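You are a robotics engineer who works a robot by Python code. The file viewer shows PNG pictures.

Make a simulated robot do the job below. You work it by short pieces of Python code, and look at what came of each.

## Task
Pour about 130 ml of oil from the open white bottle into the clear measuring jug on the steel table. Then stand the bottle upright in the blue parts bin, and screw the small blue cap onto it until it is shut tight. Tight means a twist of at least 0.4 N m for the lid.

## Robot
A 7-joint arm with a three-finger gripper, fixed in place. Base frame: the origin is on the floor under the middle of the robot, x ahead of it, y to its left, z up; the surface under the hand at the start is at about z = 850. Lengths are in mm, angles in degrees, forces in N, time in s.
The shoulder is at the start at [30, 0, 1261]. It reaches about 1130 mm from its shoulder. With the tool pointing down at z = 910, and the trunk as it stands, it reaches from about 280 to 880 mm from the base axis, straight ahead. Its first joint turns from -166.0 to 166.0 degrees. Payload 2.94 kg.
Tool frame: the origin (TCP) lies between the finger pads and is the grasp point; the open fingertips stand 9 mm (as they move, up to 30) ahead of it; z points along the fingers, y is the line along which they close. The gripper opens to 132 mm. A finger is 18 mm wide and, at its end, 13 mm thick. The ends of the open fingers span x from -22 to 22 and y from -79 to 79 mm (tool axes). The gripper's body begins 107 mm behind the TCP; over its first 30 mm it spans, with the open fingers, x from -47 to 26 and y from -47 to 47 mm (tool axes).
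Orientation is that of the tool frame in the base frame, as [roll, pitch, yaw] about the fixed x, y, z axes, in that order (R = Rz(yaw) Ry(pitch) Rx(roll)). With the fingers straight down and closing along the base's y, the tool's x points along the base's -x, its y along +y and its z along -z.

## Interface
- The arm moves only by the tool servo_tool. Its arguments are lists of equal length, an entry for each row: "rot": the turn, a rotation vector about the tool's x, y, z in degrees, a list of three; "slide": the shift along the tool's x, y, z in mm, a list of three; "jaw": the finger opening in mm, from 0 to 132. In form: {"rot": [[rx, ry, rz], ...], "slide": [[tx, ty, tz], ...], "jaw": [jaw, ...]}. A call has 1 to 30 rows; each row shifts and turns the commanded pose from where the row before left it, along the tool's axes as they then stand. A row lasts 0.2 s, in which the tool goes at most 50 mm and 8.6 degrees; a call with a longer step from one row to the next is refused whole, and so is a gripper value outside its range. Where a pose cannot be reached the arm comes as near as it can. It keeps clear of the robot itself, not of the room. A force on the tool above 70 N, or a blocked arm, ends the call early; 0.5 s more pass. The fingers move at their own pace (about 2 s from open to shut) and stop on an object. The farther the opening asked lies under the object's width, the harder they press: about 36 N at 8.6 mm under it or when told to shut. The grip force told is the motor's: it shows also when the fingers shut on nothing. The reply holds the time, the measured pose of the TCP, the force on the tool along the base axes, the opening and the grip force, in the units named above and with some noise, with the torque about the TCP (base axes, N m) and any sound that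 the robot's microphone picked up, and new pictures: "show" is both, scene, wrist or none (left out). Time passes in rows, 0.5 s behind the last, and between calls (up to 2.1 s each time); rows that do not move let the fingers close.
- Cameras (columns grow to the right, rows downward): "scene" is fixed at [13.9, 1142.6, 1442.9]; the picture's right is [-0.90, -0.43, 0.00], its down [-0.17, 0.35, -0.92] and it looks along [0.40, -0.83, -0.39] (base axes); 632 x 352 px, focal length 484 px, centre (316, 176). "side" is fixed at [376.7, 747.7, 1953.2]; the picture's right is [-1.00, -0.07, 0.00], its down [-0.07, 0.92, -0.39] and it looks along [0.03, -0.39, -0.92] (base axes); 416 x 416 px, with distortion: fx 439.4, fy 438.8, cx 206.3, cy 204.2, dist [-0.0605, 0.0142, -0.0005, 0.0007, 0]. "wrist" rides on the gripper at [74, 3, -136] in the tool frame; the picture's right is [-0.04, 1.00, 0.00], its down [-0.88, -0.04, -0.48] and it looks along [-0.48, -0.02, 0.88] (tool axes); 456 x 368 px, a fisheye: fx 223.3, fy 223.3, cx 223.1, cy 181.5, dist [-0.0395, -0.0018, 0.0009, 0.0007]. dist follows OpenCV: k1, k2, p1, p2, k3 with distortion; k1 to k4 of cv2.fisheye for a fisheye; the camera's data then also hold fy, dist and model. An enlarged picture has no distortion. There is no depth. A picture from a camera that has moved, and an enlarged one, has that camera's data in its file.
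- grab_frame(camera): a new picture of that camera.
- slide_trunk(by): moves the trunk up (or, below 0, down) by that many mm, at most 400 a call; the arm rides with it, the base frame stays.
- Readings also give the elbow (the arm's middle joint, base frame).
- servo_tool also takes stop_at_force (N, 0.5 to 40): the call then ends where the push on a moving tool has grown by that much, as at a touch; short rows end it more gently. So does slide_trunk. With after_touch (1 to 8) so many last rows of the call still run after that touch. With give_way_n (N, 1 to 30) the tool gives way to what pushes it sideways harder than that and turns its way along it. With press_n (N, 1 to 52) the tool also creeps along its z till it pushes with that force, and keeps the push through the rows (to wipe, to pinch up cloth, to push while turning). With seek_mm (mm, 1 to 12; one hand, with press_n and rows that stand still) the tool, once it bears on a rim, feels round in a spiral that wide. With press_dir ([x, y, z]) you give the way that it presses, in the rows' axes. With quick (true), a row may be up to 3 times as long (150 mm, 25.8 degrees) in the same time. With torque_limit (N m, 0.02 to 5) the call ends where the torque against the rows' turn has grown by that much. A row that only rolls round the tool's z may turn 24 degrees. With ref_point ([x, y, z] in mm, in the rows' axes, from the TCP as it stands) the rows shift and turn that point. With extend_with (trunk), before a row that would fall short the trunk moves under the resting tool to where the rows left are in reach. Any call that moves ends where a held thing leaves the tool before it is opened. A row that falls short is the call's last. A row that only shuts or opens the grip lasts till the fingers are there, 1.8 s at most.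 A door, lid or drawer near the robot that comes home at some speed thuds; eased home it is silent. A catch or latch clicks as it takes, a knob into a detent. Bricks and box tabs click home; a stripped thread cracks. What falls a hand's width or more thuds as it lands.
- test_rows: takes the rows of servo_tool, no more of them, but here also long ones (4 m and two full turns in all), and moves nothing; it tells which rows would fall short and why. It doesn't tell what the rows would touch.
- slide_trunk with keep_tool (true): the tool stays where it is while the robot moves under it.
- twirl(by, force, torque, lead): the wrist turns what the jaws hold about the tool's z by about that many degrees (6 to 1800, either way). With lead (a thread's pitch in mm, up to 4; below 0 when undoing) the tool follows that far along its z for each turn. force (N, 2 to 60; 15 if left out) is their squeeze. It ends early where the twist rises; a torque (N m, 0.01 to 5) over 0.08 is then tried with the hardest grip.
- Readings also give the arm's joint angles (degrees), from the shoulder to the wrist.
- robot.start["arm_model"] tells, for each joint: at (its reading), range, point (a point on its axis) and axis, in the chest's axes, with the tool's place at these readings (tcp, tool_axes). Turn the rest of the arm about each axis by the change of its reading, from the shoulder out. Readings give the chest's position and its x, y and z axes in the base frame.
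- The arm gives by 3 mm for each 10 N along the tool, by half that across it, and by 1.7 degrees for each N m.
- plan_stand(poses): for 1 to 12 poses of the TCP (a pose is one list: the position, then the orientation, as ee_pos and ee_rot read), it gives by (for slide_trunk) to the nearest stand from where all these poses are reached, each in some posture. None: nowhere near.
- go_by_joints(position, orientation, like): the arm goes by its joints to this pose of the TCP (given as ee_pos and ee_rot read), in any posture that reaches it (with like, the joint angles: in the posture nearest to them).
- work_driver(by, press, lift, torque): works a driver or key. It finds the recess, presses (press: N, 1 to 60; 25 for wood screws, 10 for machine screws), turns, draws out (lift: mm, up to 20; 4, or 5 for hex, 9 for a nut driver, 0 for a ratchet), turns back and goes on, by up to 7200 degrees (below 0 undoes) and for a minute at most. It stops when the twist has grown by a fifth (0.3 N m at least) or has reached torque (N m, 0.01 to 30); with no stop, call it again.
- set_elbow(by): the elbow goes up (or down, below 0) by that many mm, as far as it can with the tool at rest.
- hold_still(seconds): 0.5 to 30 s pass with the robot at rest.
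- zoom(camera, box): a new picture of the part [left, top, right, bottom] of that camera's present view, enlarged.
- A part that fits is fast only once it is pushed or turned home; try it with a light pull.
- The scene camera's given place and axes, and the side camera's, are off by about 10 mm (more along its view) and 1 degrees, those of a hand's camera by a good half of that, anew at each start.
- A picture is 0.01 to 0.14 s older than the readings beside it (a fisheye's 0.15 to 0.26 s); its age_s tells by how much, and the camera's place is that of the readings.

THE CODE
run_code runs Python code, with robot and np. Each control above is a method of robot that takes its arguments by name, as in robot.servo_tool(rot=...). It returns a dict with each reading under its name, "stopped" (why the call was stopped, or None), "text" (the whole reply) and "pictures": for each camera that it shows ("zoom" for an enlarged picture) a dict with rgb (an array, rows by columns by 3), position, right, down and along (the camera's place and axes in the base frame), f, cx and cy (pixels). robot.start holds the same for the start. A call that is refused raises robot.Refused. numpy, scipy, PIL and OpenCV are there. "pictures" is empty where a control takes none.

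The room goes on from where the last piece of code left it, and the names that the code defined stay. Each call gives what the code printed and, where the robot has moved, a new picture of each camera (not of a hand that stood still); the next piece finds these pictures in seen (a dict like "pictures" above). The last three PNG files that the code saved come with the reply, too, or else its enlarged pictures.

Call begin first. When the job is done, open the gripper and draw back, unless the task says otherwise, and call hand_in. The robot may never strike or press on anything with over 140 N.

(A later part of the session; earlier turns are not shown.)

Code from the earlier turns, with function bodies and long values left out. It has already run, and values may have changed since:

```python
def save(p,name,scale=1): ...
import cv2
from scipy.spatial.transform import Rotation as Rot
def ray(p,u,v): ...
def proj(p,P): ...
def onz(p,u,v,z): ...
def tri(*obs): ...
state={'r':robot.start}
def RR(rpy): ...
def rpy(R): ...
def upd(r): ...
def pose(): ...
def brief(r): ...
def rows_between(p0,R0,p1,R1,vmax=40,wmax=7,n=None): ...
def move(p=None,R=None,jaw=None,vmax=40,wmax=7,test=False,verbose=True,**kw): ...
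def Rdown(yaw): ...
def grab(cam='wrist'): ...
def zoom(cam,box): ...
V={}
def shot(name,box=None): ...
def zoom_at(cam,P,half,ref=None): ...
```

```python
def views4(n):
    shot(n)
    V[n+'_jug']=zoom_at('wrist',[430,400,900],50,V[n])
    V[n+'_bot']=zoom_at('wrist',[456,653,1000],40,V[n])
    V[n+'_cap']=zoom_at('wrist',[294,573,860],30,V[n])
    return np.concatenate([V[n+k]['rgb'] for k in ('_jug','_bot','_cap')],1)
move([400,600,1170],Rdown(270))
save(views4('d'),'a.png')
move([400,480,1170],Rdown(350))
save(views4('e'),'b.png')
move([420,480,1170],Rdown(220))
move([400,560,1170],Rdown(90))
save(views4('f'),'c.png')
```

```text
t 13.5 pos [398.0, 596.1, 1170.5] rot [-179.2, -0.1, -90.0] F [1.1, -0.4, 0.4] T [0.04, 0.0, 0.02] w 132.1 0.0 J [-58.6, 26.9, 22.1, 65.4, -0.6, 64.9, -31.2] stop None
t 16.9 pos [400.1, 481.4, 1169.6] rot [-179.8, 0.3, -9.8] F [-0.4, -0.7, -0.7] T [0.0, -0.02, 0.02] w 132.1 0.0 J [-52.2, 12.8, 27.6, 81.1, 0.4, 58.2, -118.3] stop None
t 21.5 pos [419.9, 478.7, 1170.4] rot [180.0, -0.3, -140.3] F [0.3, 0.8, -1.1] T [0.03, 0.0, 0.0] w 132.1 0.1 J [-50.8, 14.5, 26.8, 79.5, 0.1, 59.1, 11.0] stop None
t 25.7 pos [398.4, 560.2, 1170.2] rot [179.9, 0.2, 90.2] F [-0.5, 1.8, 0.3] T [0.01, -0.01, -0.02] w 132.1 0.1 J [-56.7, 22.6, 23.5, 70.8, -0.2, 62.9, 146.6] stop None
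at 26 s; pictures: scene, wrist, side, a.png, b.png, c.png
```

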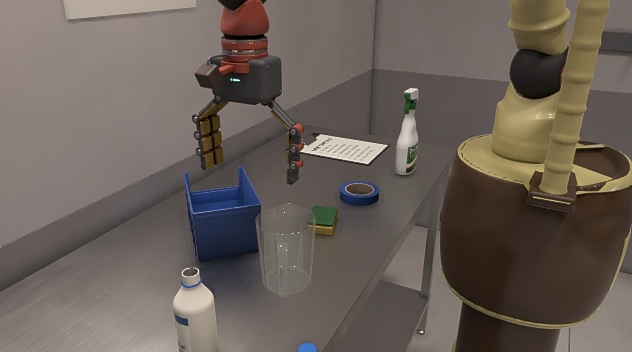

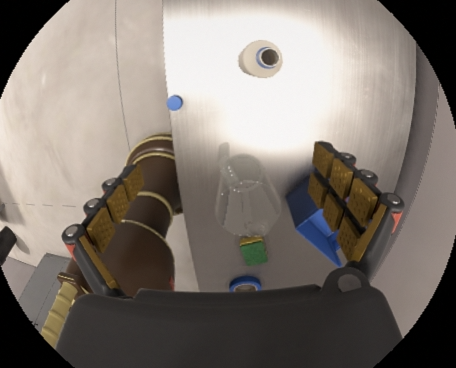

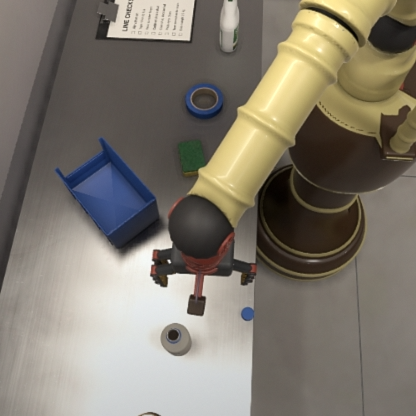

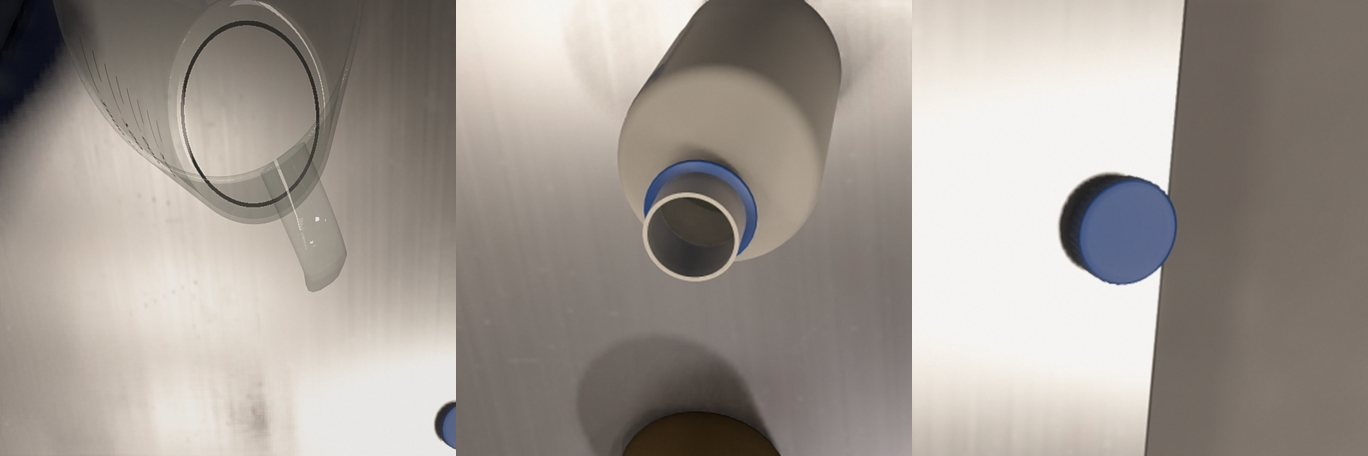

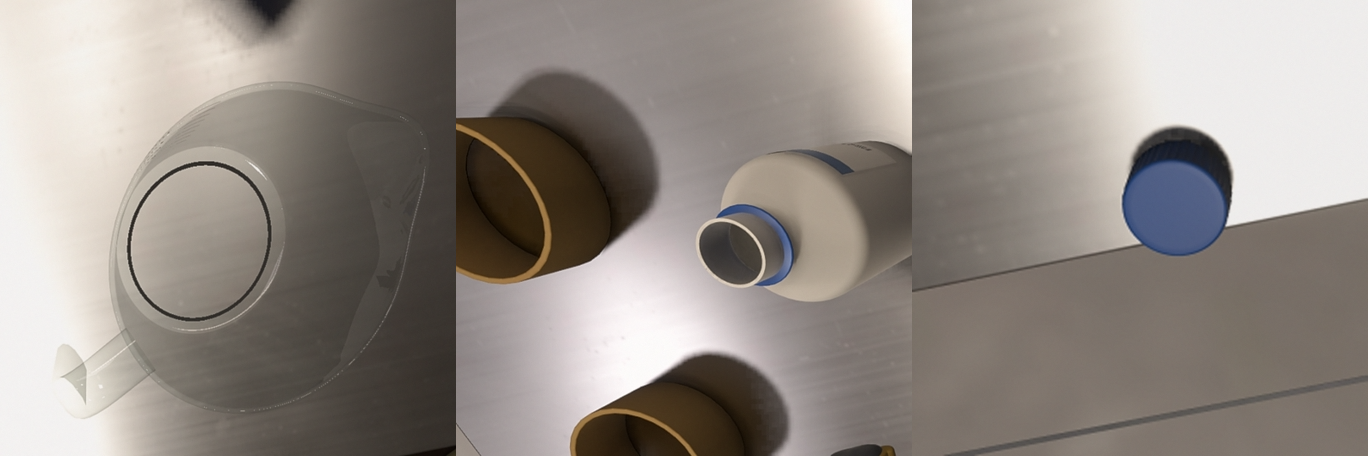

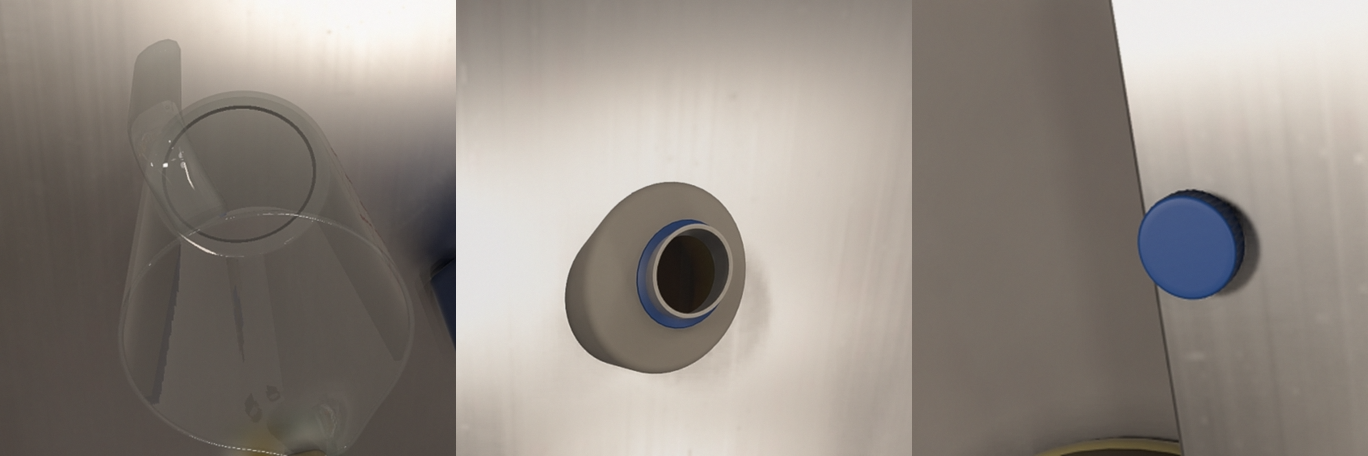

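```python
from scipy.optimize import least_squares
def h2(b): return [(x+0.5)/2-0.5 for x in b]
def off(b,o): return [b[0]-o,b[1]-o,b[2],b[3]]
obs=[('m','b_bot',h2([404,568,531,677])),('m','c_bot',h2([358,598,407,682])),('m','d_bot',off([642,741,192,282],456)),('m','e_bot',off([696,767,217,288],456)),('m','f_bot',off([652,733,223,319],456)),
('c','b_cap',h2([417,599,405,614])),('c','d_cap',off([1080,1176,180,284],912)),('c','e_cap',off([1123,1229,160,255],912)),('c','f_cap',off([1139,1239,194,299],912)),('c','c_jug',h2([835,887,409,487])),
('j','a_jug',h2([372,600,316,541])),('j','b_jug',h2([572,755,376,553])),('j','c_jug',h2([624,734,667,789])),('j','d_jug',[183,318,22,206]),('j','e_jug',[128,270,162,319]),('j','f_jug',[164,316,106,242])]
def corr(p,x):
    C=np.stack([p['right'],p['down'],p['along']],1)
    q=dict(p); q['position']=np.array(p['position'])+C@x[:3]
    C2=C@Rot.from_rotvec(np.radians(x[3:6])).as_matrix()
    q['right'],q['down'],q['along']=C2.T
    return q
ang=np.linspace(0,2*np.pi,181)
def circ(c,r): return np.array(c)+r*np.stack([np.cos(ang),np.sin(ang),0*ang],1)
def bbox(p,c,r):
    uv=proj(p,circ(c,r)); return np.array([uv[:,0].min(),uv[:,0].max(),uv[:,1].min(),uv[:,1].max()])
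idx={'m':6,'c':10,'j':14}
def res(x,pri=True):
    out=[]
    for k,n,b in obs:
        p=corr(V[n],x); i=idx[k]
        out+=list((bbox(p,x[i:i+3],x[i+3])-b)/V[n]['f']*400/0.4)
    return np.array(out+list(x[:3]/5)+list(x[3:6]/0.6))
x0=np.array([0]*6+[456,653,1020,14,294,573,865,16,430,400,852,38],float)
sol=least_squares(res,x0); x=sol.x; WC=x[:6].copy()
print(x[:6]);print(x[6:].reshape(3,4)); print(sol.fun[:-6].reshape(-1,4)*0.4)
print(np.sqrt(np.diag(np.linalg.inv(sol.jac.T@sol.jac))))
```

```text
[-2.03 -0.38 -0.2  -0.58 -0.37 -0.08]
[[ 461.21  651.15 1009.92   13.28]
 [ 296.25  569.79  853.77   15.95]
 [ 435.84  394.07  839.54   41.21]]
[[ 0.08  0.34  0.47  0.88]
 [-0.57  0.42 -0.52  0.07]
 [-0.22 -0.84  0.26  0.01]
 [ 0.95  0.45  0.23 -0.22]
 [-0.11 -0.31 -0.14 -0.66]
 [ 0.2   0.09  0.56  0.54]
 [-0.89 -0.14 -0.39  0.12]
 [ 0.89  0.65 -0.91 -0.47]
 [ 0.16 -0.25 -0.08 -0.5 ]
 [-0.31  0.84 -0.2  -1.32]
 [-0.88 -0.77  0.63  0.67]
 [ 0.6   0.57  0.37  0.18]
 [-0.89 -0.31  0.32  0.29]
 [-0.31  0.44  0.81  0.42]
 [ 0.84  0.53  0.29  0.38]
 [-0.69 -0.73 -0.67 -0.98]]
[0.33 2.18 3.98 0.04 0.04 0.05 0.11 0.14 4.54 0.06 0.2  0.17 4.58 0.08 0.17 0.21 4.55 0.09]
at 26 s; pictures: none, as the robot has not moved
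```

```python
AM=robot.start['arm_model']
def fk(q,r=None,pts=False):
    r=r or state['r']
    T=np.eye(4); P=[]
    for i in range(7):
        a=np.array(AM['axis'][i]);a=a/np.linalg.norm(a); p=np.array(AM['point'][i])
        P.append((T@np.r_[p,1])[:3])
        Rj=Rot.from_rotvec(a*np.radians(q[i]-AM['at'][i])).as_matrix()
        Tj=np.eye(4);Tj[:3,:3]=Rj;Tj[:3,3]=p-Rj@p; T=T@Tj
    C=np.array(r['chest axes']).T; c=np.array(r['chest position'])
    pos=c+C@(T@np.r_[AM['tcp'],1])[:3]; R=C@T[:3,:3]@np.array(AM['tool_axes']).T
    if pts: return pos,R,np.array([c+C@p for p in P])
    return pos,R
print(fk(state['r']['joint angles']),pose())
rng_=np.array(AM['range'])
def ik(p,R,q0,r=None):
    def f(q):
        pp,Rr=fk(q,r); return np.r_[pp-p,Rot.from_matrix(Rr.T@R).as_rotvec()*300,(q-q0)*0.01]
    s=least_squares(f,np.clip(q0,rng_[:,0]+.1,rng_[:,1]-.1),bounds=(rng_[:,0],rng_[:,1])); return s.x,np.linalg.norm(s.fun[:6])
def Rside(a,p):
    a,p=np.radians([a,p]); z=np.array([np.cos(a)*np.cos(p),np.sin(a)*np.cos(p),-np.sin(p)]); x=np.array([np.cos(a)*np.sin(p),np.sin(a)*np.sin(p),np.cos(p)])
    return np.stack([x,np.cross(z,x),z],1)
for nm,p,R in [('pre',[340,620,960],Rside(15,15)),('grasp',[461,651,920],Rside(15,15)),('lift',[461,651,1100],Rside(15,15)),('mid',[350,480,1100],Rside(15,35)),('p50',[350,365,1030],Rside(20,65)),('p70',[330,360,1020],Rside(20,85)),('p90',[330,360,1030],Rside(20,105))]:
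    for q0 in ([-60,40,30,80,60,-60,-140],[-60,40,30,80,-60,-60,140],[-60,40,30,80,100,60,60],[-60,40,30,80,-100,60,-60],[-60,20,30,80,0,60,-150]):
        q,e=ik(np.array(p,float),R,np.array(q0,float))
        if e<1: print(nm,q.round(0))
for i in range(4):
    r=robot.hold_still(seconds=5); print(r['wrist_force'],r['torque'])
print(r['text'])
```

```text
(array([ 394.35,  558.38, 1173.8 ]), array([[-0.  ,  1.  ,  0.01],
       [ 1.  ,  0.  , -0.  ],
       [-0.  ,  0.01, -1.  ]])) (array([ 398.4,  560.2, 1170.2]), array([[-0.,  1.,  0.],
       [ 1.,  0., -0.],
       [-0.,  0., -1.]]))
pre [-84.  47.  32.  84.  74. -69. 163.]
pre [-84.  35.  57.  64.  76. -68. 157.]
pre [ -84.   43.   41.   77. -105.   69.  -19.]
pre [ -84.   30.   70.   52. -102.   67.  -28.]
grasp [-73.  58.  27.  73.  65. -64. 160.]
grasp [-73.  46.  55.  50.  68. -62. 153.]
grasp [ -73.   54.   36.   66. -114.   64.  -22.]
grasp [ -73.   43.   65.   40. -110.   60.  -31.]
lift [-73.  39.  24.  86.  69. -61. 150.]
lift [-73.  25.  52.  65.  73. -59. 143.]
lift [ -73.   34.   34.   79. -110.   60.  -32.]
lift [ -73.   18.   68.   50. -104.   57.  -43.]
mid [-75.  18.  21. 119.  77. -47. 154.]
mid [-75.  -5.  57.  97.  86. -46. 142.]
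mid [ -75.    8.   38.  109. -100.   46.  -31.]
mid [-75. -25.  87.  75. -83.  46. -55.]
p50 [-56.  22.   3. 136.  81. -15. 133.]
p50 [-56.  -3.  45. 112. 111. -15. 102.]
p50 [-56.   9.  26. 124. -87.  14. -60.]
p50 [ -56.  -26.   76.   92.  -41.   22. -107.]
p70 [ -51.   13.   24.  116.   -6.   23. -143.]
p70 [ -51.    9.   30.  112.   -6.   25. -144.]
p70 [ -51.    1.   43.  104.   -5.   28. -144.]
p90 [ -46.   22.   20.  105.    9.   48. -161.]
p90 [ -46.   14.   35.   95.    9.   50. -160.]
p90 [ -46.   12.   37.   93.    9.   51. -160.]
[-0.8, 0.5, 0.7] [0.02, -0.03, 0.0]
[0.5, -0.1, -0.3] [0.02, 0.05, 0.02]
[0.3, -0.4, -1.2] [0.03, -0.02, 0.01]
[-0.1, -0.4, -0.8] [-0.01, 0.0, -0.01]
clock: 46.2
ee_pos: [398.4, 559.8, 1170.3]
ee_rot: [179.9, 0.2, 90.5]
wrist_force: [-0.1, -0.4, -0.8]
mean force: [0.1, 0.09, 0.01]
torque: [-0.01, 0.0, -0.01]
grip_width: 132.1
gripper_force: 0.0
joint angles: [-56.7, 22.6, 23.5, 70.8, -0.2, 62.9, 146.3]
elbow: [179.8, 228.1, 1593.6]
trunk travel left (down, up): [-325.0, 215.0]
chest position: [4.8, 6.7, 1260.4]
chest axes: [[1.0, 0.0, -0.0033], [0.0, 1.0, -0.0051], [0.0033, 0.0051, 1.0]]
at 46 s; pictures: scene, wrist, side
```

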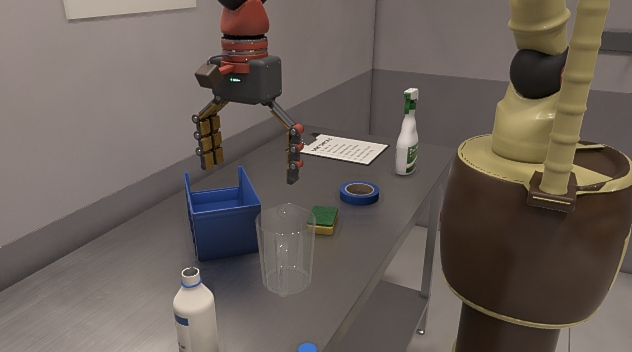

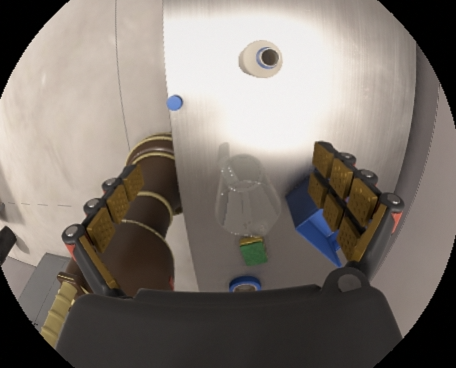

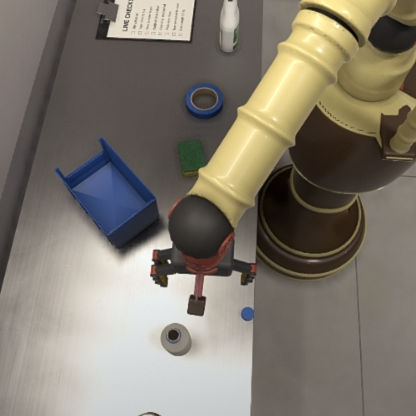

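```python
move([560,300,1180],Rdown(180))
move([680,250,1130],Rdown(180))
shot('g'); V['g_bin']=zoom_at('wrist',[650,255,900],75,V['g']); save(V['g_bin'],'a.png',2)
move([640,230,1130],Rdown(310))
shot('h'); V['h_bin']=zoom_at('wrist',[650,255,900],75,V['h']); save(V['h_bin'],'b.png',2)
```

```text
t 49.2 pos [562.8, 300.3, 1178.8] rot [179.6, 0.0, -179.7] F [0.1, 0.5, -1.4] T [-0.04, 0.01, 0.0] w 132.1 0.2 J [-29.3, 13.2, 26.5, 80.7, 0.3, 59.1, 29.0] stop None
t 51.0 pos [681.2, 248.9, 1128.0] rot [179.9, 0.1, 179.9] F [-0.6, 0.5, 0.6] T [-0.04, 0.0, 0.02] w 132.1 0.0 J [-20.8, 28.0, 23.6, 67.3, 0.2, 60.6, 20.8] stop None
t 56.5 pos [637.2, 231.7, 1133.0] rot [179.9, -0.2, -50.0] F [0.2, -0.5, 0.6] T [-0.02, 0.01, 0.01] w 132.1 0.0 J [-20.9, 20.8, 26.3, 75.3, -0.3, 57.3, -109.0] stop None
at 57 s; pictures: scene, wrist, side, a.png, b.png
```

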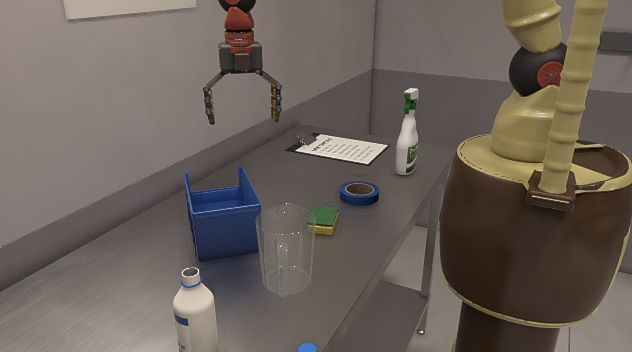

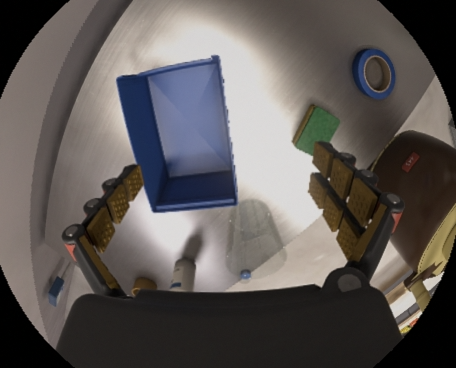

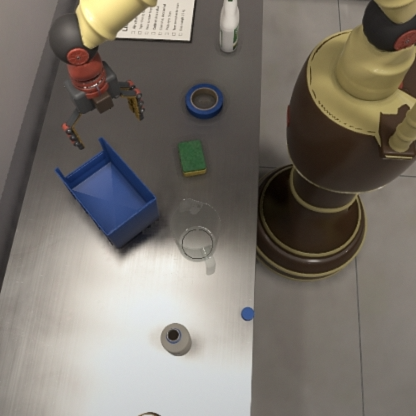

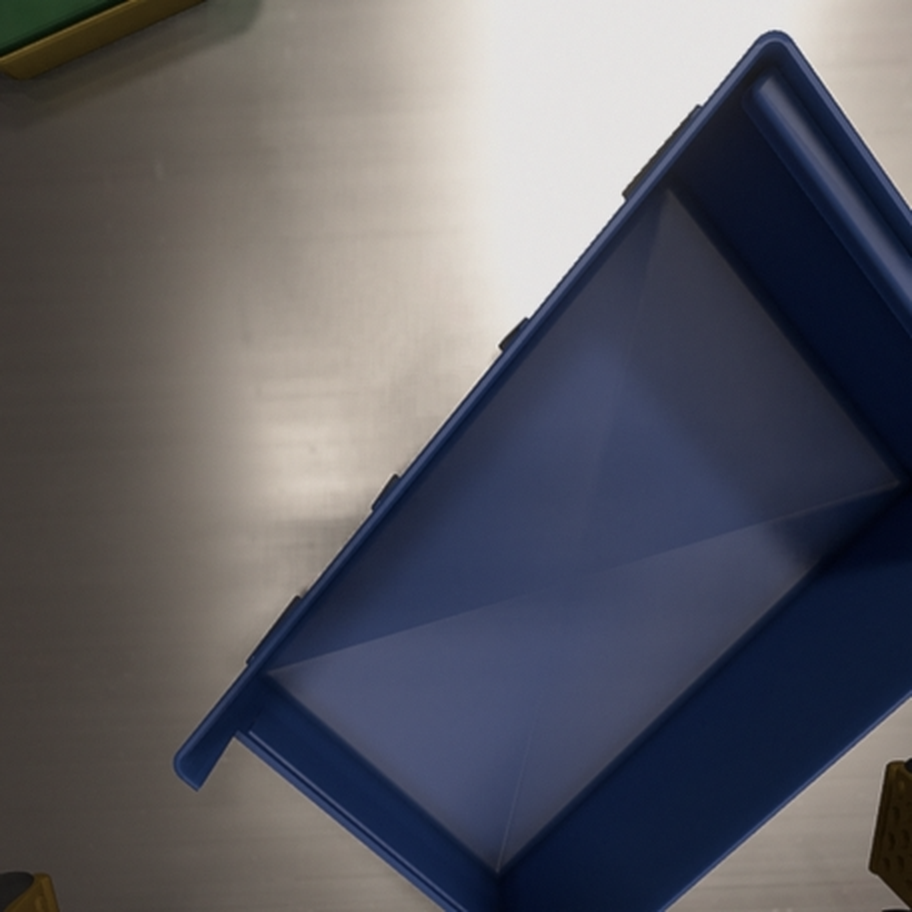

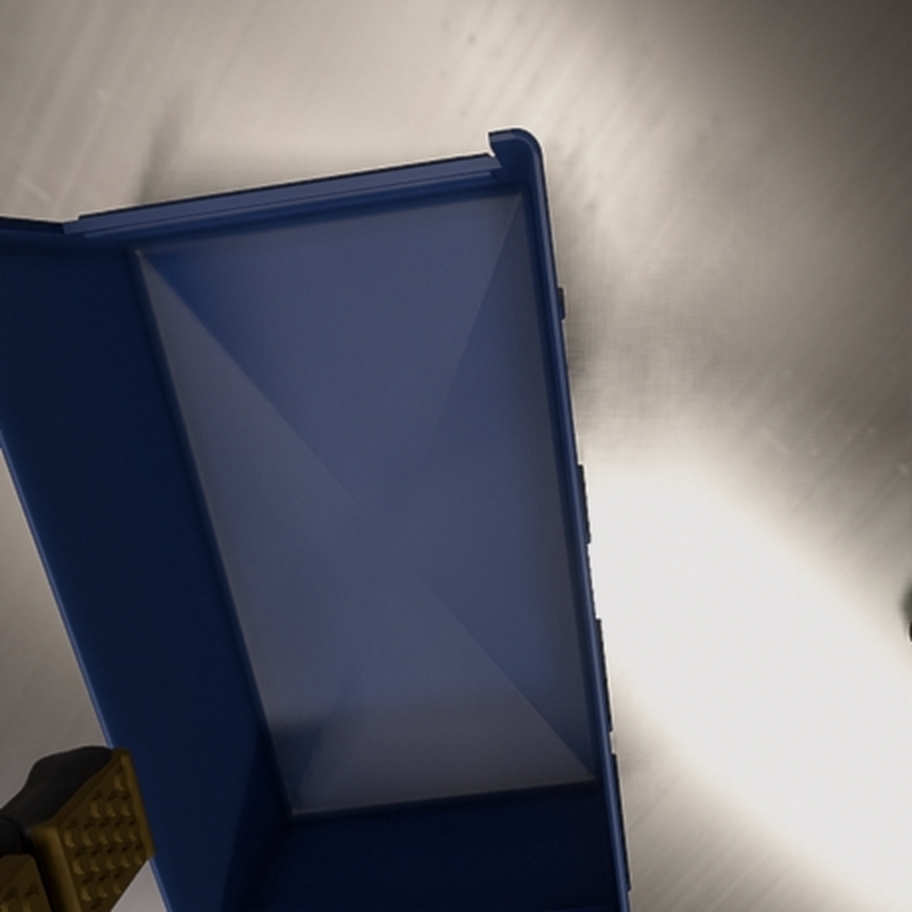

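```python
def W(n): return corr(V[n],WC)
def hh(u,v): return ((u+.5)/2-.5,(v+.5)/2-.5)
g,h=W('g_bin'),W('h_bin')
BC=[]
for a,b in [((668,189),(596,781)),((901,484),(293,815)),((498,872),(137,251)),((268,674),(524,194)),((180,768),(533,136))]:
    X,e=tri((g,*hh(*a)),(h,*hh(*b))); print(X,e); BC.append(X)
print(np.mean(BC[:4],0))
print(tri((g,*hh(773,36)),(W('a_bin'),*hh(640,256))))
move([450,450,1200],Rdown(350))
print(move([330,600,1130],Rside(10,50),test=True)['text'])
```

```text
[548.31 327.49 847.71] [0.4, 0.4]
[642.63 422.91 843.9 ] [0.6, 0.6]
[797.79 266.15 844.11] [0.4, 0.4]
[702.32 172.18 846.8 ] [0.0, 0.0]
[703.02 162.38 963.16] [0.4, 0.4]
[672.76 297.18 845.63]
(array([538.43, 326.28, 970.2 ]), [0.2, 0.2])
t 59.2 pos [449.5, 449.5, 1200.6] rot [-179.9, -0.1, -10.1] F [0.0, -0.7, 0.9] T [0.02, 0.0, -0.01] w 132.1 0.1 J [-47.0, 13.3, 25.0, 79.7, 0.0, 61.6, -122.9] stop None
every row is in reach
at 59 s; pictures: scene, wrist, side
```

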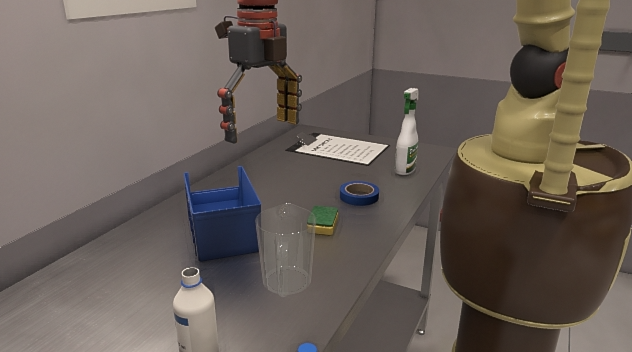

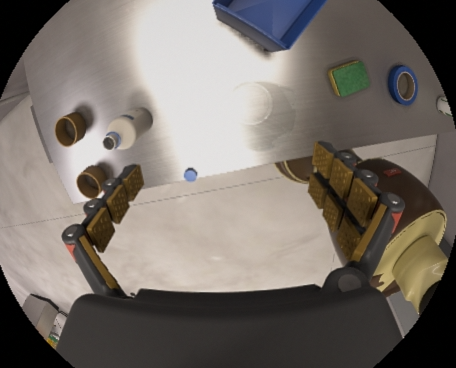

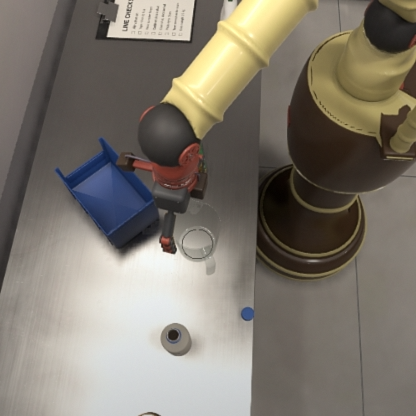

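```python
move([420,520,1150],Rside(0,50),wmax=5)
shot('i'); V['i_jug']=zoom_at('wrist',[436,394,900],60,V['i']); V['i_bot']=zoom_at('wrist',[461,651,940],55,V['i'])
r=move([340,630,1010],Rside(10,20),wmax=5,vmax=30)
print(r['elbow'],fk(r['joint angles'],pts=True)[2])
shot('j'); V['j_bot']=zoom_at('wrist',[461,651,940],70,V['j'])
save(V['i_jug'],'a.png',2);save(V['i_bot'],'b.png',2);save(V['j_bot'],'c.png',2)
```

```text
t 61.6 pos [420.5, 520.6, 1150.3] rot [-179.9, -39.7, 0.1] F [1.1, -0.4, -0.8] T [-0.01, 0.0, 0.02] w 132.1 0.1 J [-67.2, 7.9, 39.2, 84.9, -55.8, 45.4, -72.8] stop None
t 64.0 pos [344.1, 623.9, 1013.6] rot [-179.9, -68.8, 9.4] F [-0.2, -0.4, -0.8] T [0.04, 0.02, 0.05] w 132.1 0.0 J [-83.5, 27.6, 52.7, 68.6, -92.3, 63.8, -33.2] stop None
[64.5, 329.0, 1448.7] [[  26.05    4.12 1074.98]
 [  25.54    4.81 1252.98]
 [  36.6   108.57 1450.75]
 [  62.33  334.44 1446.6 ]
 [  74.39  437.26 1354.55]
 [  91.5   580.31 1113.61]
 [ 156.    591.09 1088.63]]
at 64 s; pictures: scene, wrist, side, a.png, b.png, c.png
```

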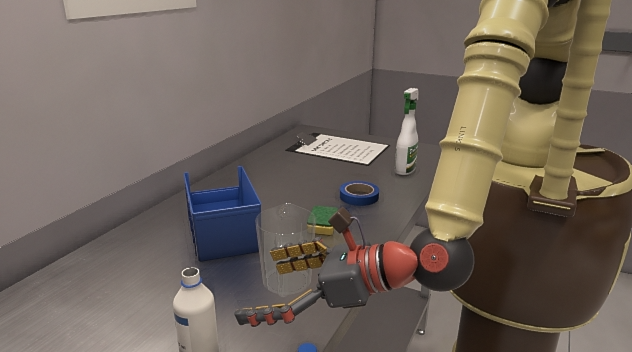

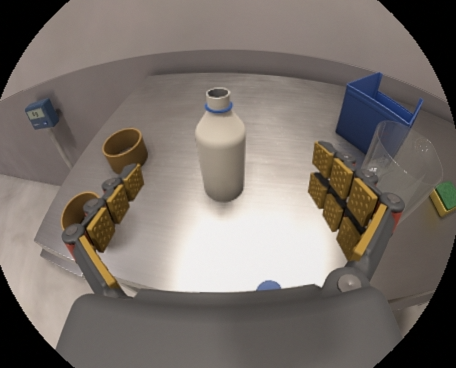

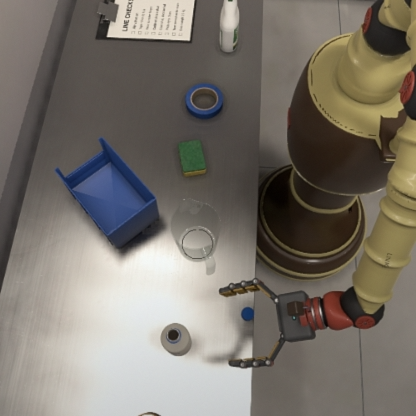

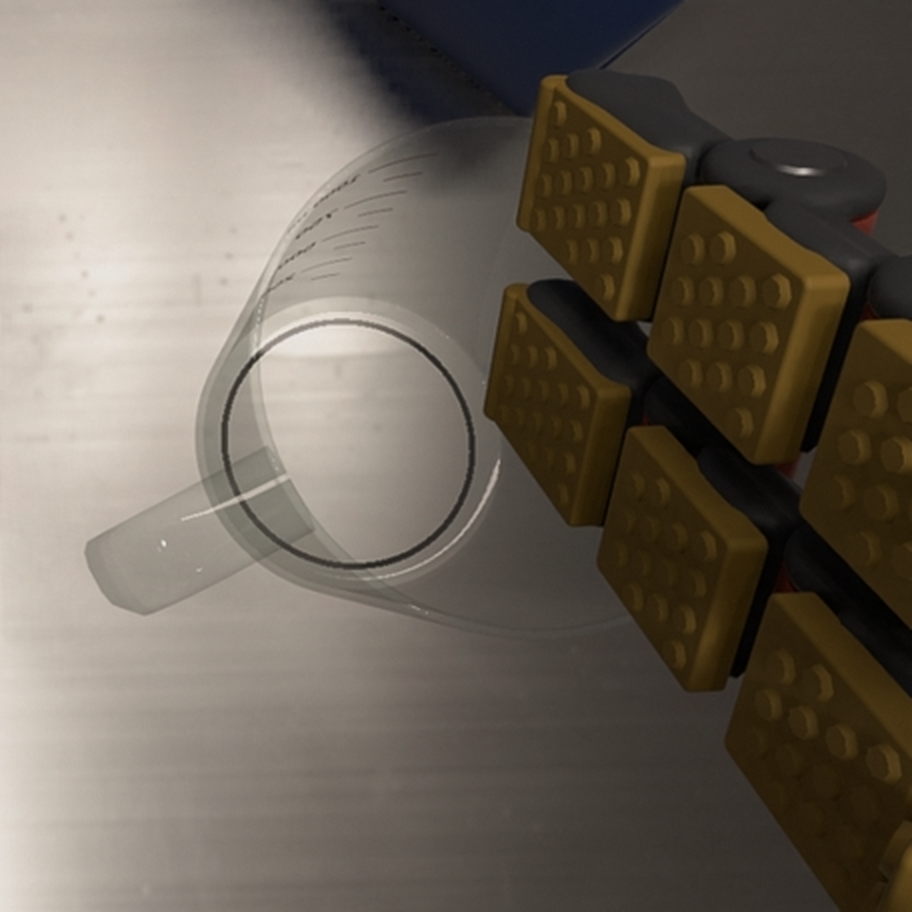

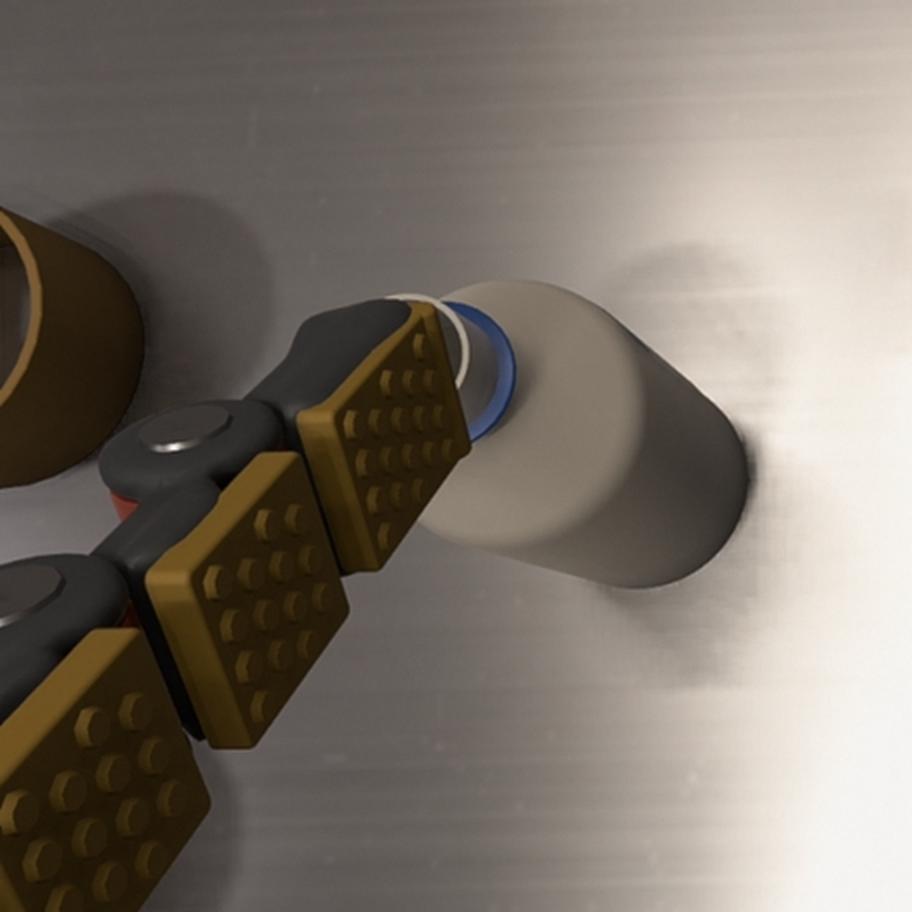

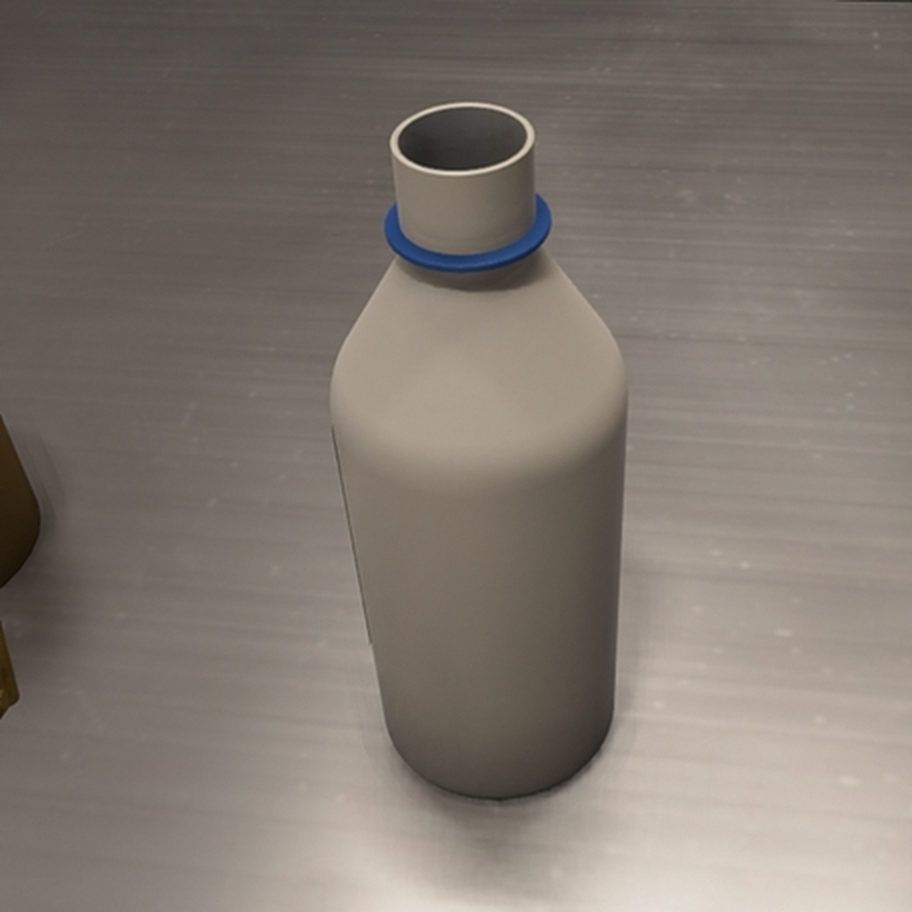

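```python
brief(upd(robot.hold_still(seconds=0.5)))
obs+=[('m','j_bot',h2([390,535,102,175])),('j','i_jug',h2([224,473,320,567]))]
sol=least_squares(res,x); x=sol.x; WC=x[:6].copy()
print(x[:6]);print(x[6:].reshape(3,4)); print(sol.fun[:-6].reshape(-1,4)*0.4)
print(np.sqrt(np.diag(np.linalg.inv(sol.jac.T@sol.jac))))
M=x[6:9].copy(); CAP=x[10:13].copy(); JG=x[14:17].copy()
def fitc(p,b,c0,r0,free=(2,3),mask=None):
    y=np.r_[c0,r0].astype(float); free=list(free); b=np.array(b,float); m=~np.isnan(b)
    def f(t):
        yy=y.copy(); yy[free]=t; return (bbox(p,yy[:3],yy[3])-b)[m]
    s=least_squares(f,y[free]); y[free]=s.x; return y,s.fun
nan=np.nan
print('collar',fitc(W('j_bot'),h2([385,552,nan,270]),M,16))
print('shoulder',fitc(W('c_bot'),h2([236,719,250,800]),[M[0],M[1],M[2]-48],29,free=(0,1,3)))
print('base',fitc(W('j_bot'),h2([nan,nan,nan,798]),[M[0],M[1],850],29,free=(2,)))
print('jug rim',fitc(W('f_jug'),[119,414,207,nan],[JG[0],JG[1],990],58), fitc(W('e_jug'),[110,nan,82,414],[JG[0],JG[1],990],58))
print('cups',fitc(W('c'),[306,353,1,42],[350,820,940],40,free=(0,1,3)),fitc(W('c'),[308,352,79,121],[500,820,930],40,free=(0,1,3)))
```

```text
t 65.0 pos [344.2, 624.1, 1013.3] rot [-179.9, -68.7, 9.5] F [0.0, 0.1, -0.2] T [-0.01, -0.02, 0.0] w 132.1 0.1 J [-83.4, 27.7, 52.6, 68.6, -92.3, 63.7, -33.3] stop None
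[-2.54  3.81 -7.01 -0.52 -0.28 -0.1 ]
[[ 461.08  650.87 1018.96   13.24]
 [ 296.23  569.64  861.65   15.96]
 [ 435.82  394.12  846.97   41.25]]
[[-0.09  0.18  0.84  1.26]
 [-0.7   0.37 -1.13 -0.41]
 [-0.45 -1.02  0.34  0.14]
 [ 0.46  0.02  0.25 -0.14]
 [ 0.32  0.11  0.27 -0.28]
 [ 0.07 -0.03  0.52  0.51]
 [-1.03 -0.29 -0.41  0.11]
 [ 0.85  0.63 -0.87 -0.4 ]
 [ 0.12 -0.28  0.06 -0.35]
 [-0.15  1.   -0.22 -1.37]
 [-0.92 -0.79  0.55  0.63]
 [ 0.49  0.55  0.12  0.03]
 [-0.72 -0.05 -0.05  0.01]
 [-0.13  0.56  1.3   0.73]
 [ 0.69  0.33  0.53  0.56]
 [-0.91 -0.94 -0.74 -1.  ]
 [-0.07 -0.35  0.59  0.32]
 [ 1.    1.36 -1.24 -1.43]]
[0.23 0.22 0.3  0.03 0.03 0.04 0.11 0.09 0.19 0.06 0.2  0.16 0.61 0.08 0.15 0.2  0.59 0.09]
collar (array([ 461.08,  650.87, 1001.99,   16.18]), array([-0.66, -0.7 ,  0.08]))
shoulder (array([461.23, 650.85, 970.96,  30.95]), array([-0.08,  0.08,  0.07, -0.08]))
base (array([461.08, 650.87, 848.2 ,  29.  ]), array([0.]))
jug rim (array([435.82, 394.12, 993.54,  60.58]), array([-2.71, -2.01,  0.7 ])) (array([435.82, 394.12, 994.49,  60.63]), array([ 0.34, -0.57, -0.48]))
cups (array([363.72, 820.82, 940.  ,  39.84]), array([ 1.54, -1.79, -1.74,  1.54])) (array([501.32, 825.63, 930.  ,  39.3 ]), array([ 1.78, -2.02, -1.68,  1.68]))
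at 65 s; pictures: scene, wrist, side
```

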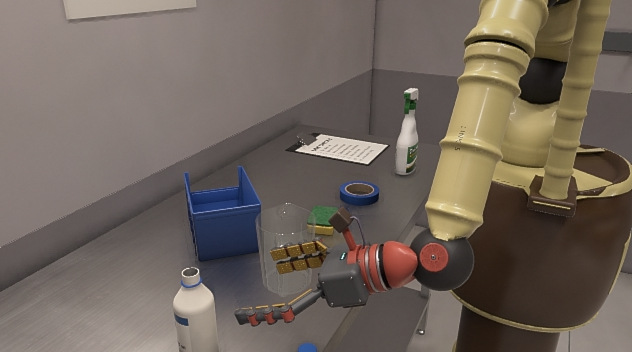

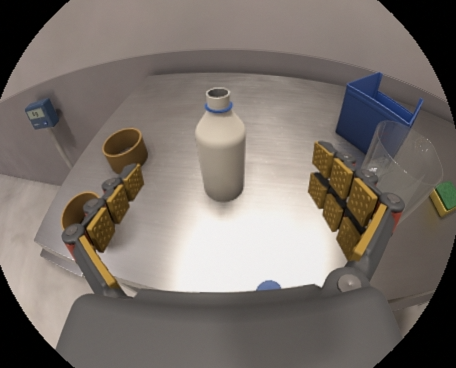

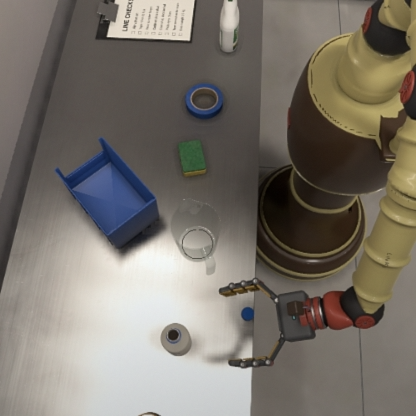

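```python
def jaw(w,n=1,verbose=True):
    state['jaw']=w
    r=upd(robot.servo_tool(rot=[[0,0,0]]*n,slide=[[0,0,0]]*n,jaw=[w]*n))
    if verbose: brief(r)
    return r
def goto(p,R,tol=0.7,it=3,**kw):
    p=np.array(p,float)
    r=move(p,R,verbose=False,**kw)
    for i in range(it):
        if r['stopped']: break
        p0,R0=pose()
        if np.linalg.norm(p0-p)<tol and np.degrees(Rot.from_matrix(R0.T@R).magnitude())<0.35: break
        r=move(p,R,verbose=False)
    brief(r); return r
Rg=Rside(10,20)
G=np.array([M[0],M[1],926.])
goto(G-95*Rg[:,2],Rg,vmax=20)
jaw(62,3)
r=upd(robot.hold_still(seconds=15)); F0=np.array(r['mean force']); print(F0)
p,R=pose()
a=zoom_at('side',p-30*R[:,2],40); b=zoom('wrist',[140,100,320,280])
for q in (a,corr(b,WC)):
    im=cv2.resize(q['rgb'],None,fx=2,fy=2,interpolation=cv2.INTER_CUBIC)
    for zz in (-20,0,20):
        for yy in (-31,31):
            uv=(proj(q,[p+R@np.array([xx,yy,zz]) for xx in (-22,22)])+.5)*2-.5
            cv2.line(im,tuple(uv[0].round().astype(int)),tuple(uv[1].round().astype(int)),(255,0,0) if zz==0 else (0,255,0),1)
    save(im,'a.png' if q is a else 'b.png')
```

```text
t 67.8 pos [372.7, 635.2, 959.2] rot [179.6, -70.3, 10.5] F [-0.7, 0.1, 0.1] T [0.02, 0.01, 0.01] w 132.1 0.1 J [-81.0, 35.0, 52.6, 63.1, -96.9, 63.6, -30.8] stop None
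t 69.6 pos [373.2, 635.0, 959.8] rot [179.1, -70.0, 10.7] F [0.1, 0.1, 0.4] T [-0.01, 0.0, -0.03] w 61.5 0.2 J [-81.0, 35.1, 52.3, 63.1, -96.3, 63.6, -31.4] stop None
[ 0.03  0.01 -0.02]
at 85 s; pictures: scene, wrist, side, a.png, b.png
```

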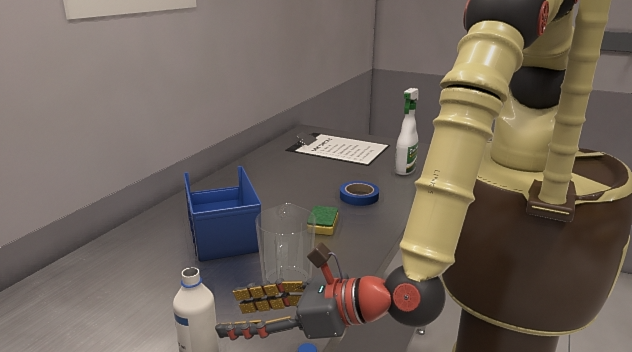

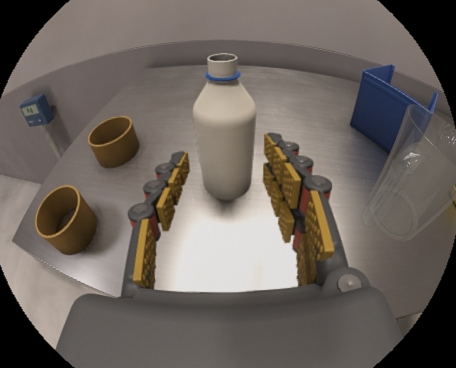

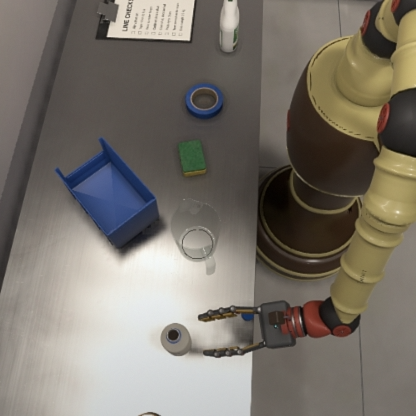

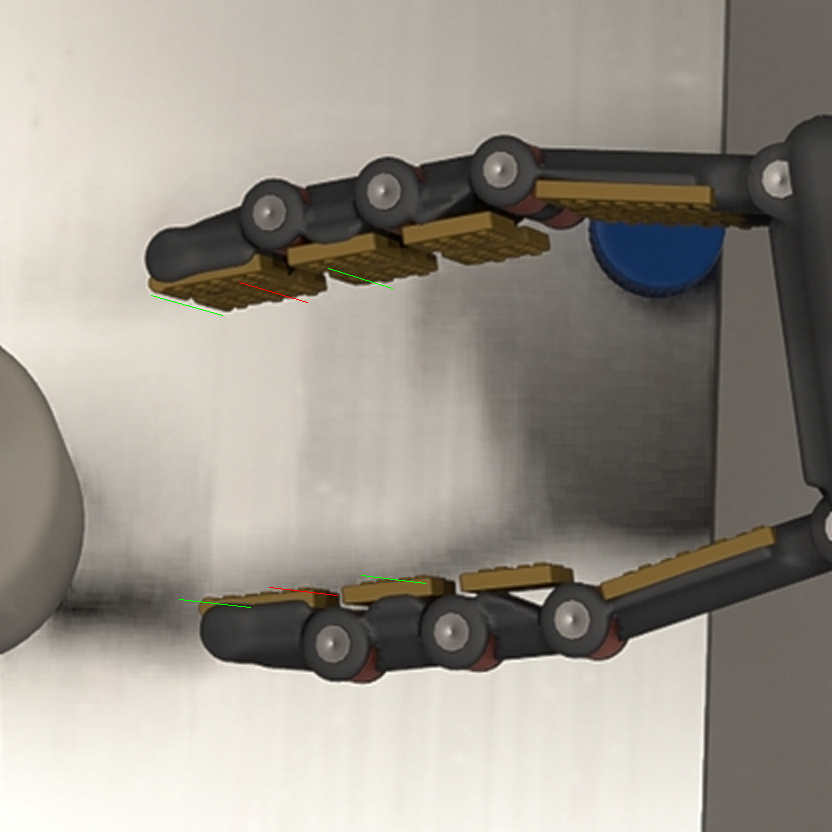

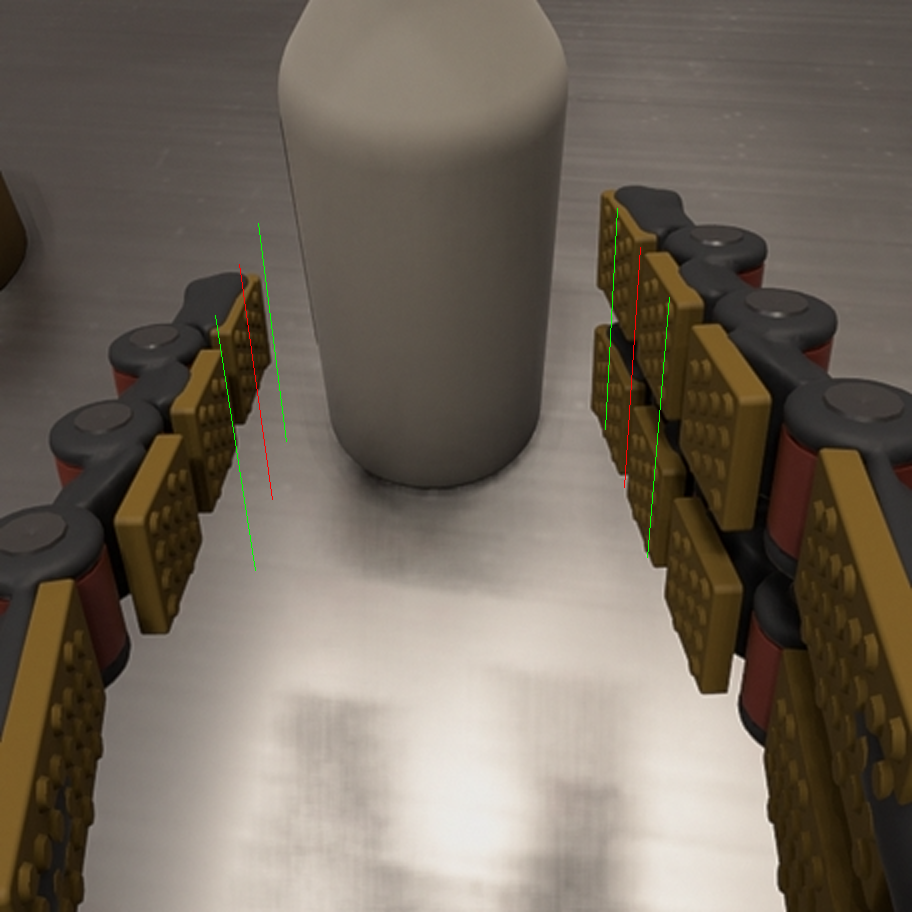

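```python
jaw(100,2)
Gt=G-9*Rg[:,2]
goto(Gt,Rg,vmax=12)
a=zoom_at('side',G,40); save(a,'a.png',2)
```

```text
t 86.2 pos [373.5, 635.8, 960.0] rot [179.0, -70.0, 10.7] F [0.0, 0.0, 0.4] T [0.03, -0.01, 0.02] w 99.4 0.1 J [-81.0, 35.2, 52.2, 63.0, -96.2, 63.6, -31.6] stop None
t 90.1 pos [453.5, 647.9, 928.3] rot [179.9, -70.1, 9.7] F [-0.4, -0.1, 0.1] T [0.02, -0.03, 0.02] w 99.4 0.0 J [-73.9, 42.8, 49.5, 56.4, -101.8, 59.9, -32.3] stop None
at 90 s; pictures: scene, wrist, side, a.png
```

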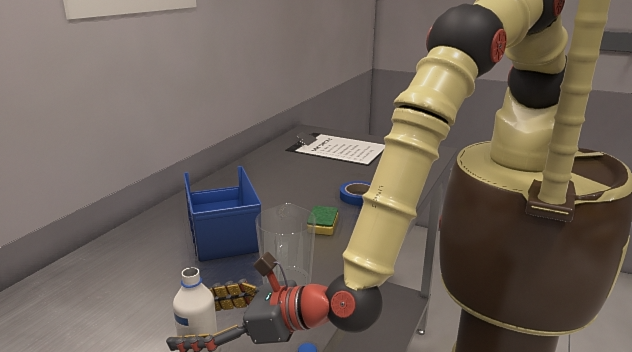

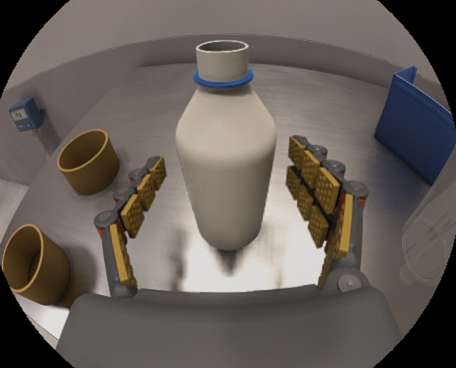

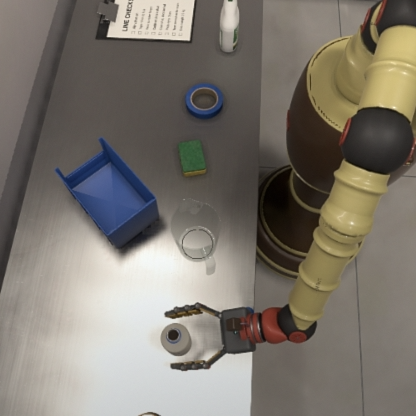

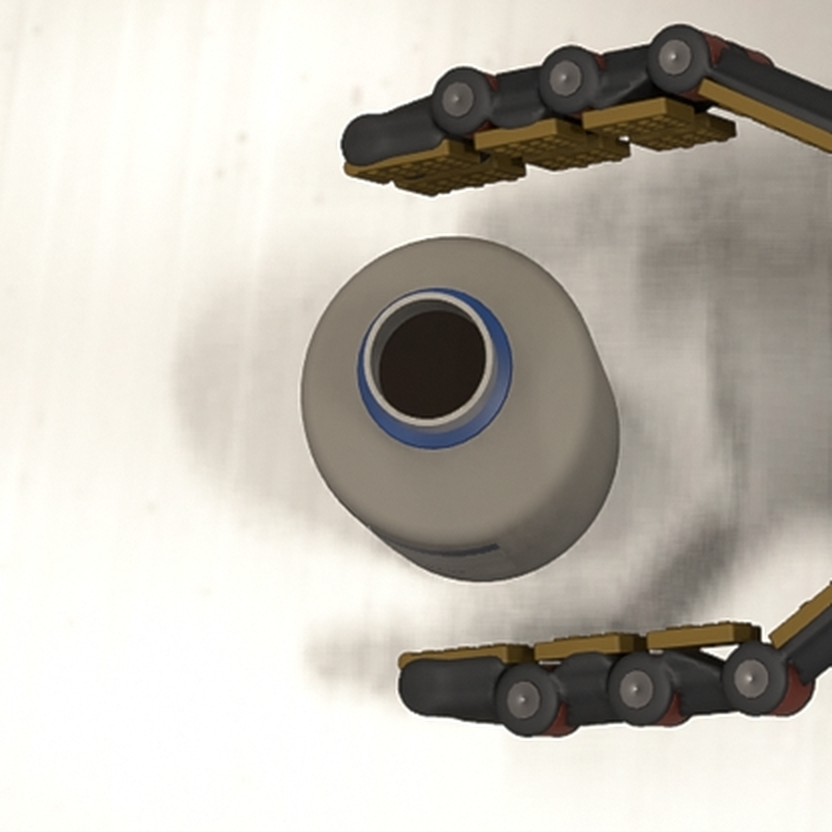

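```python
jaw(70,1)
r=jaw(55,3)
r=upd(robot.hold_still(seconds=1)); brief(r)
pG,RG=pose()
V['grasp']=grab('wrist')
move(pG+[0,0,25],RG,vmax=6)
r=upd(robot.hold_still(seconds=20)); print(r['mean force']); brief(r)
```

```text
t 91.3 pos [453.9, 647.9, 928.5] rot [-180.0, -70.0, 9.8] F [-1.0, 0.5, -0.8] T [0.0, -0.01, -0.04] w 69.5 0.0 J [-73.9, 42.8, 49.5, 56.4, -101.8, 59.8, -32.4] stop None
t 92.9 pos [455.0, 649.7, 928.5] rot [179.8, -70.0, 10.0] F [-0.6, 1.1, 0.5] T [-0.04, 0.01, -0.02] w 61.1 21.8 J [-73.9, 42.9, 49.4, 56.3, -101.6, 59.7, -32.6] stop None
t 93.9 pos [455.0, 649.7, 928.5] rot [179.8, -70.0, 10.0] F [0.0, 0.8, 0.2] T [0.01, 0.06, -0.02] w 61.1 22.7 J [-73.9, 42.9, 49.4, 56.3, -101.6, 59.7, -32.6] stop None
t 95.3 pos [453.8, 647.3, 952.8] rot [179.9, -69.9, 10.0] F [0.3, -0.6, -2.3] T [-0.02, 0.01, -0.03] w 61.1 22.0 J [-73.9, 39.6, 49.4, 58.6, -101.1, 59.5, -33.7] stop None
[0.01, 0.01, -2.27]
t 115.3 pos [454.0, 647.6, 952.8] rot [179.9, -69.9, 9.9] F [0.5, -0.3, -1.5] T [-0.01, 0.01, -0.03] w 61.1 22.2 J [-73.9, 39.7, 49.4, 58.5, -101.1, 59.5, -33.7] stop None
at 115 s; pictures: scene, wrist, side
```

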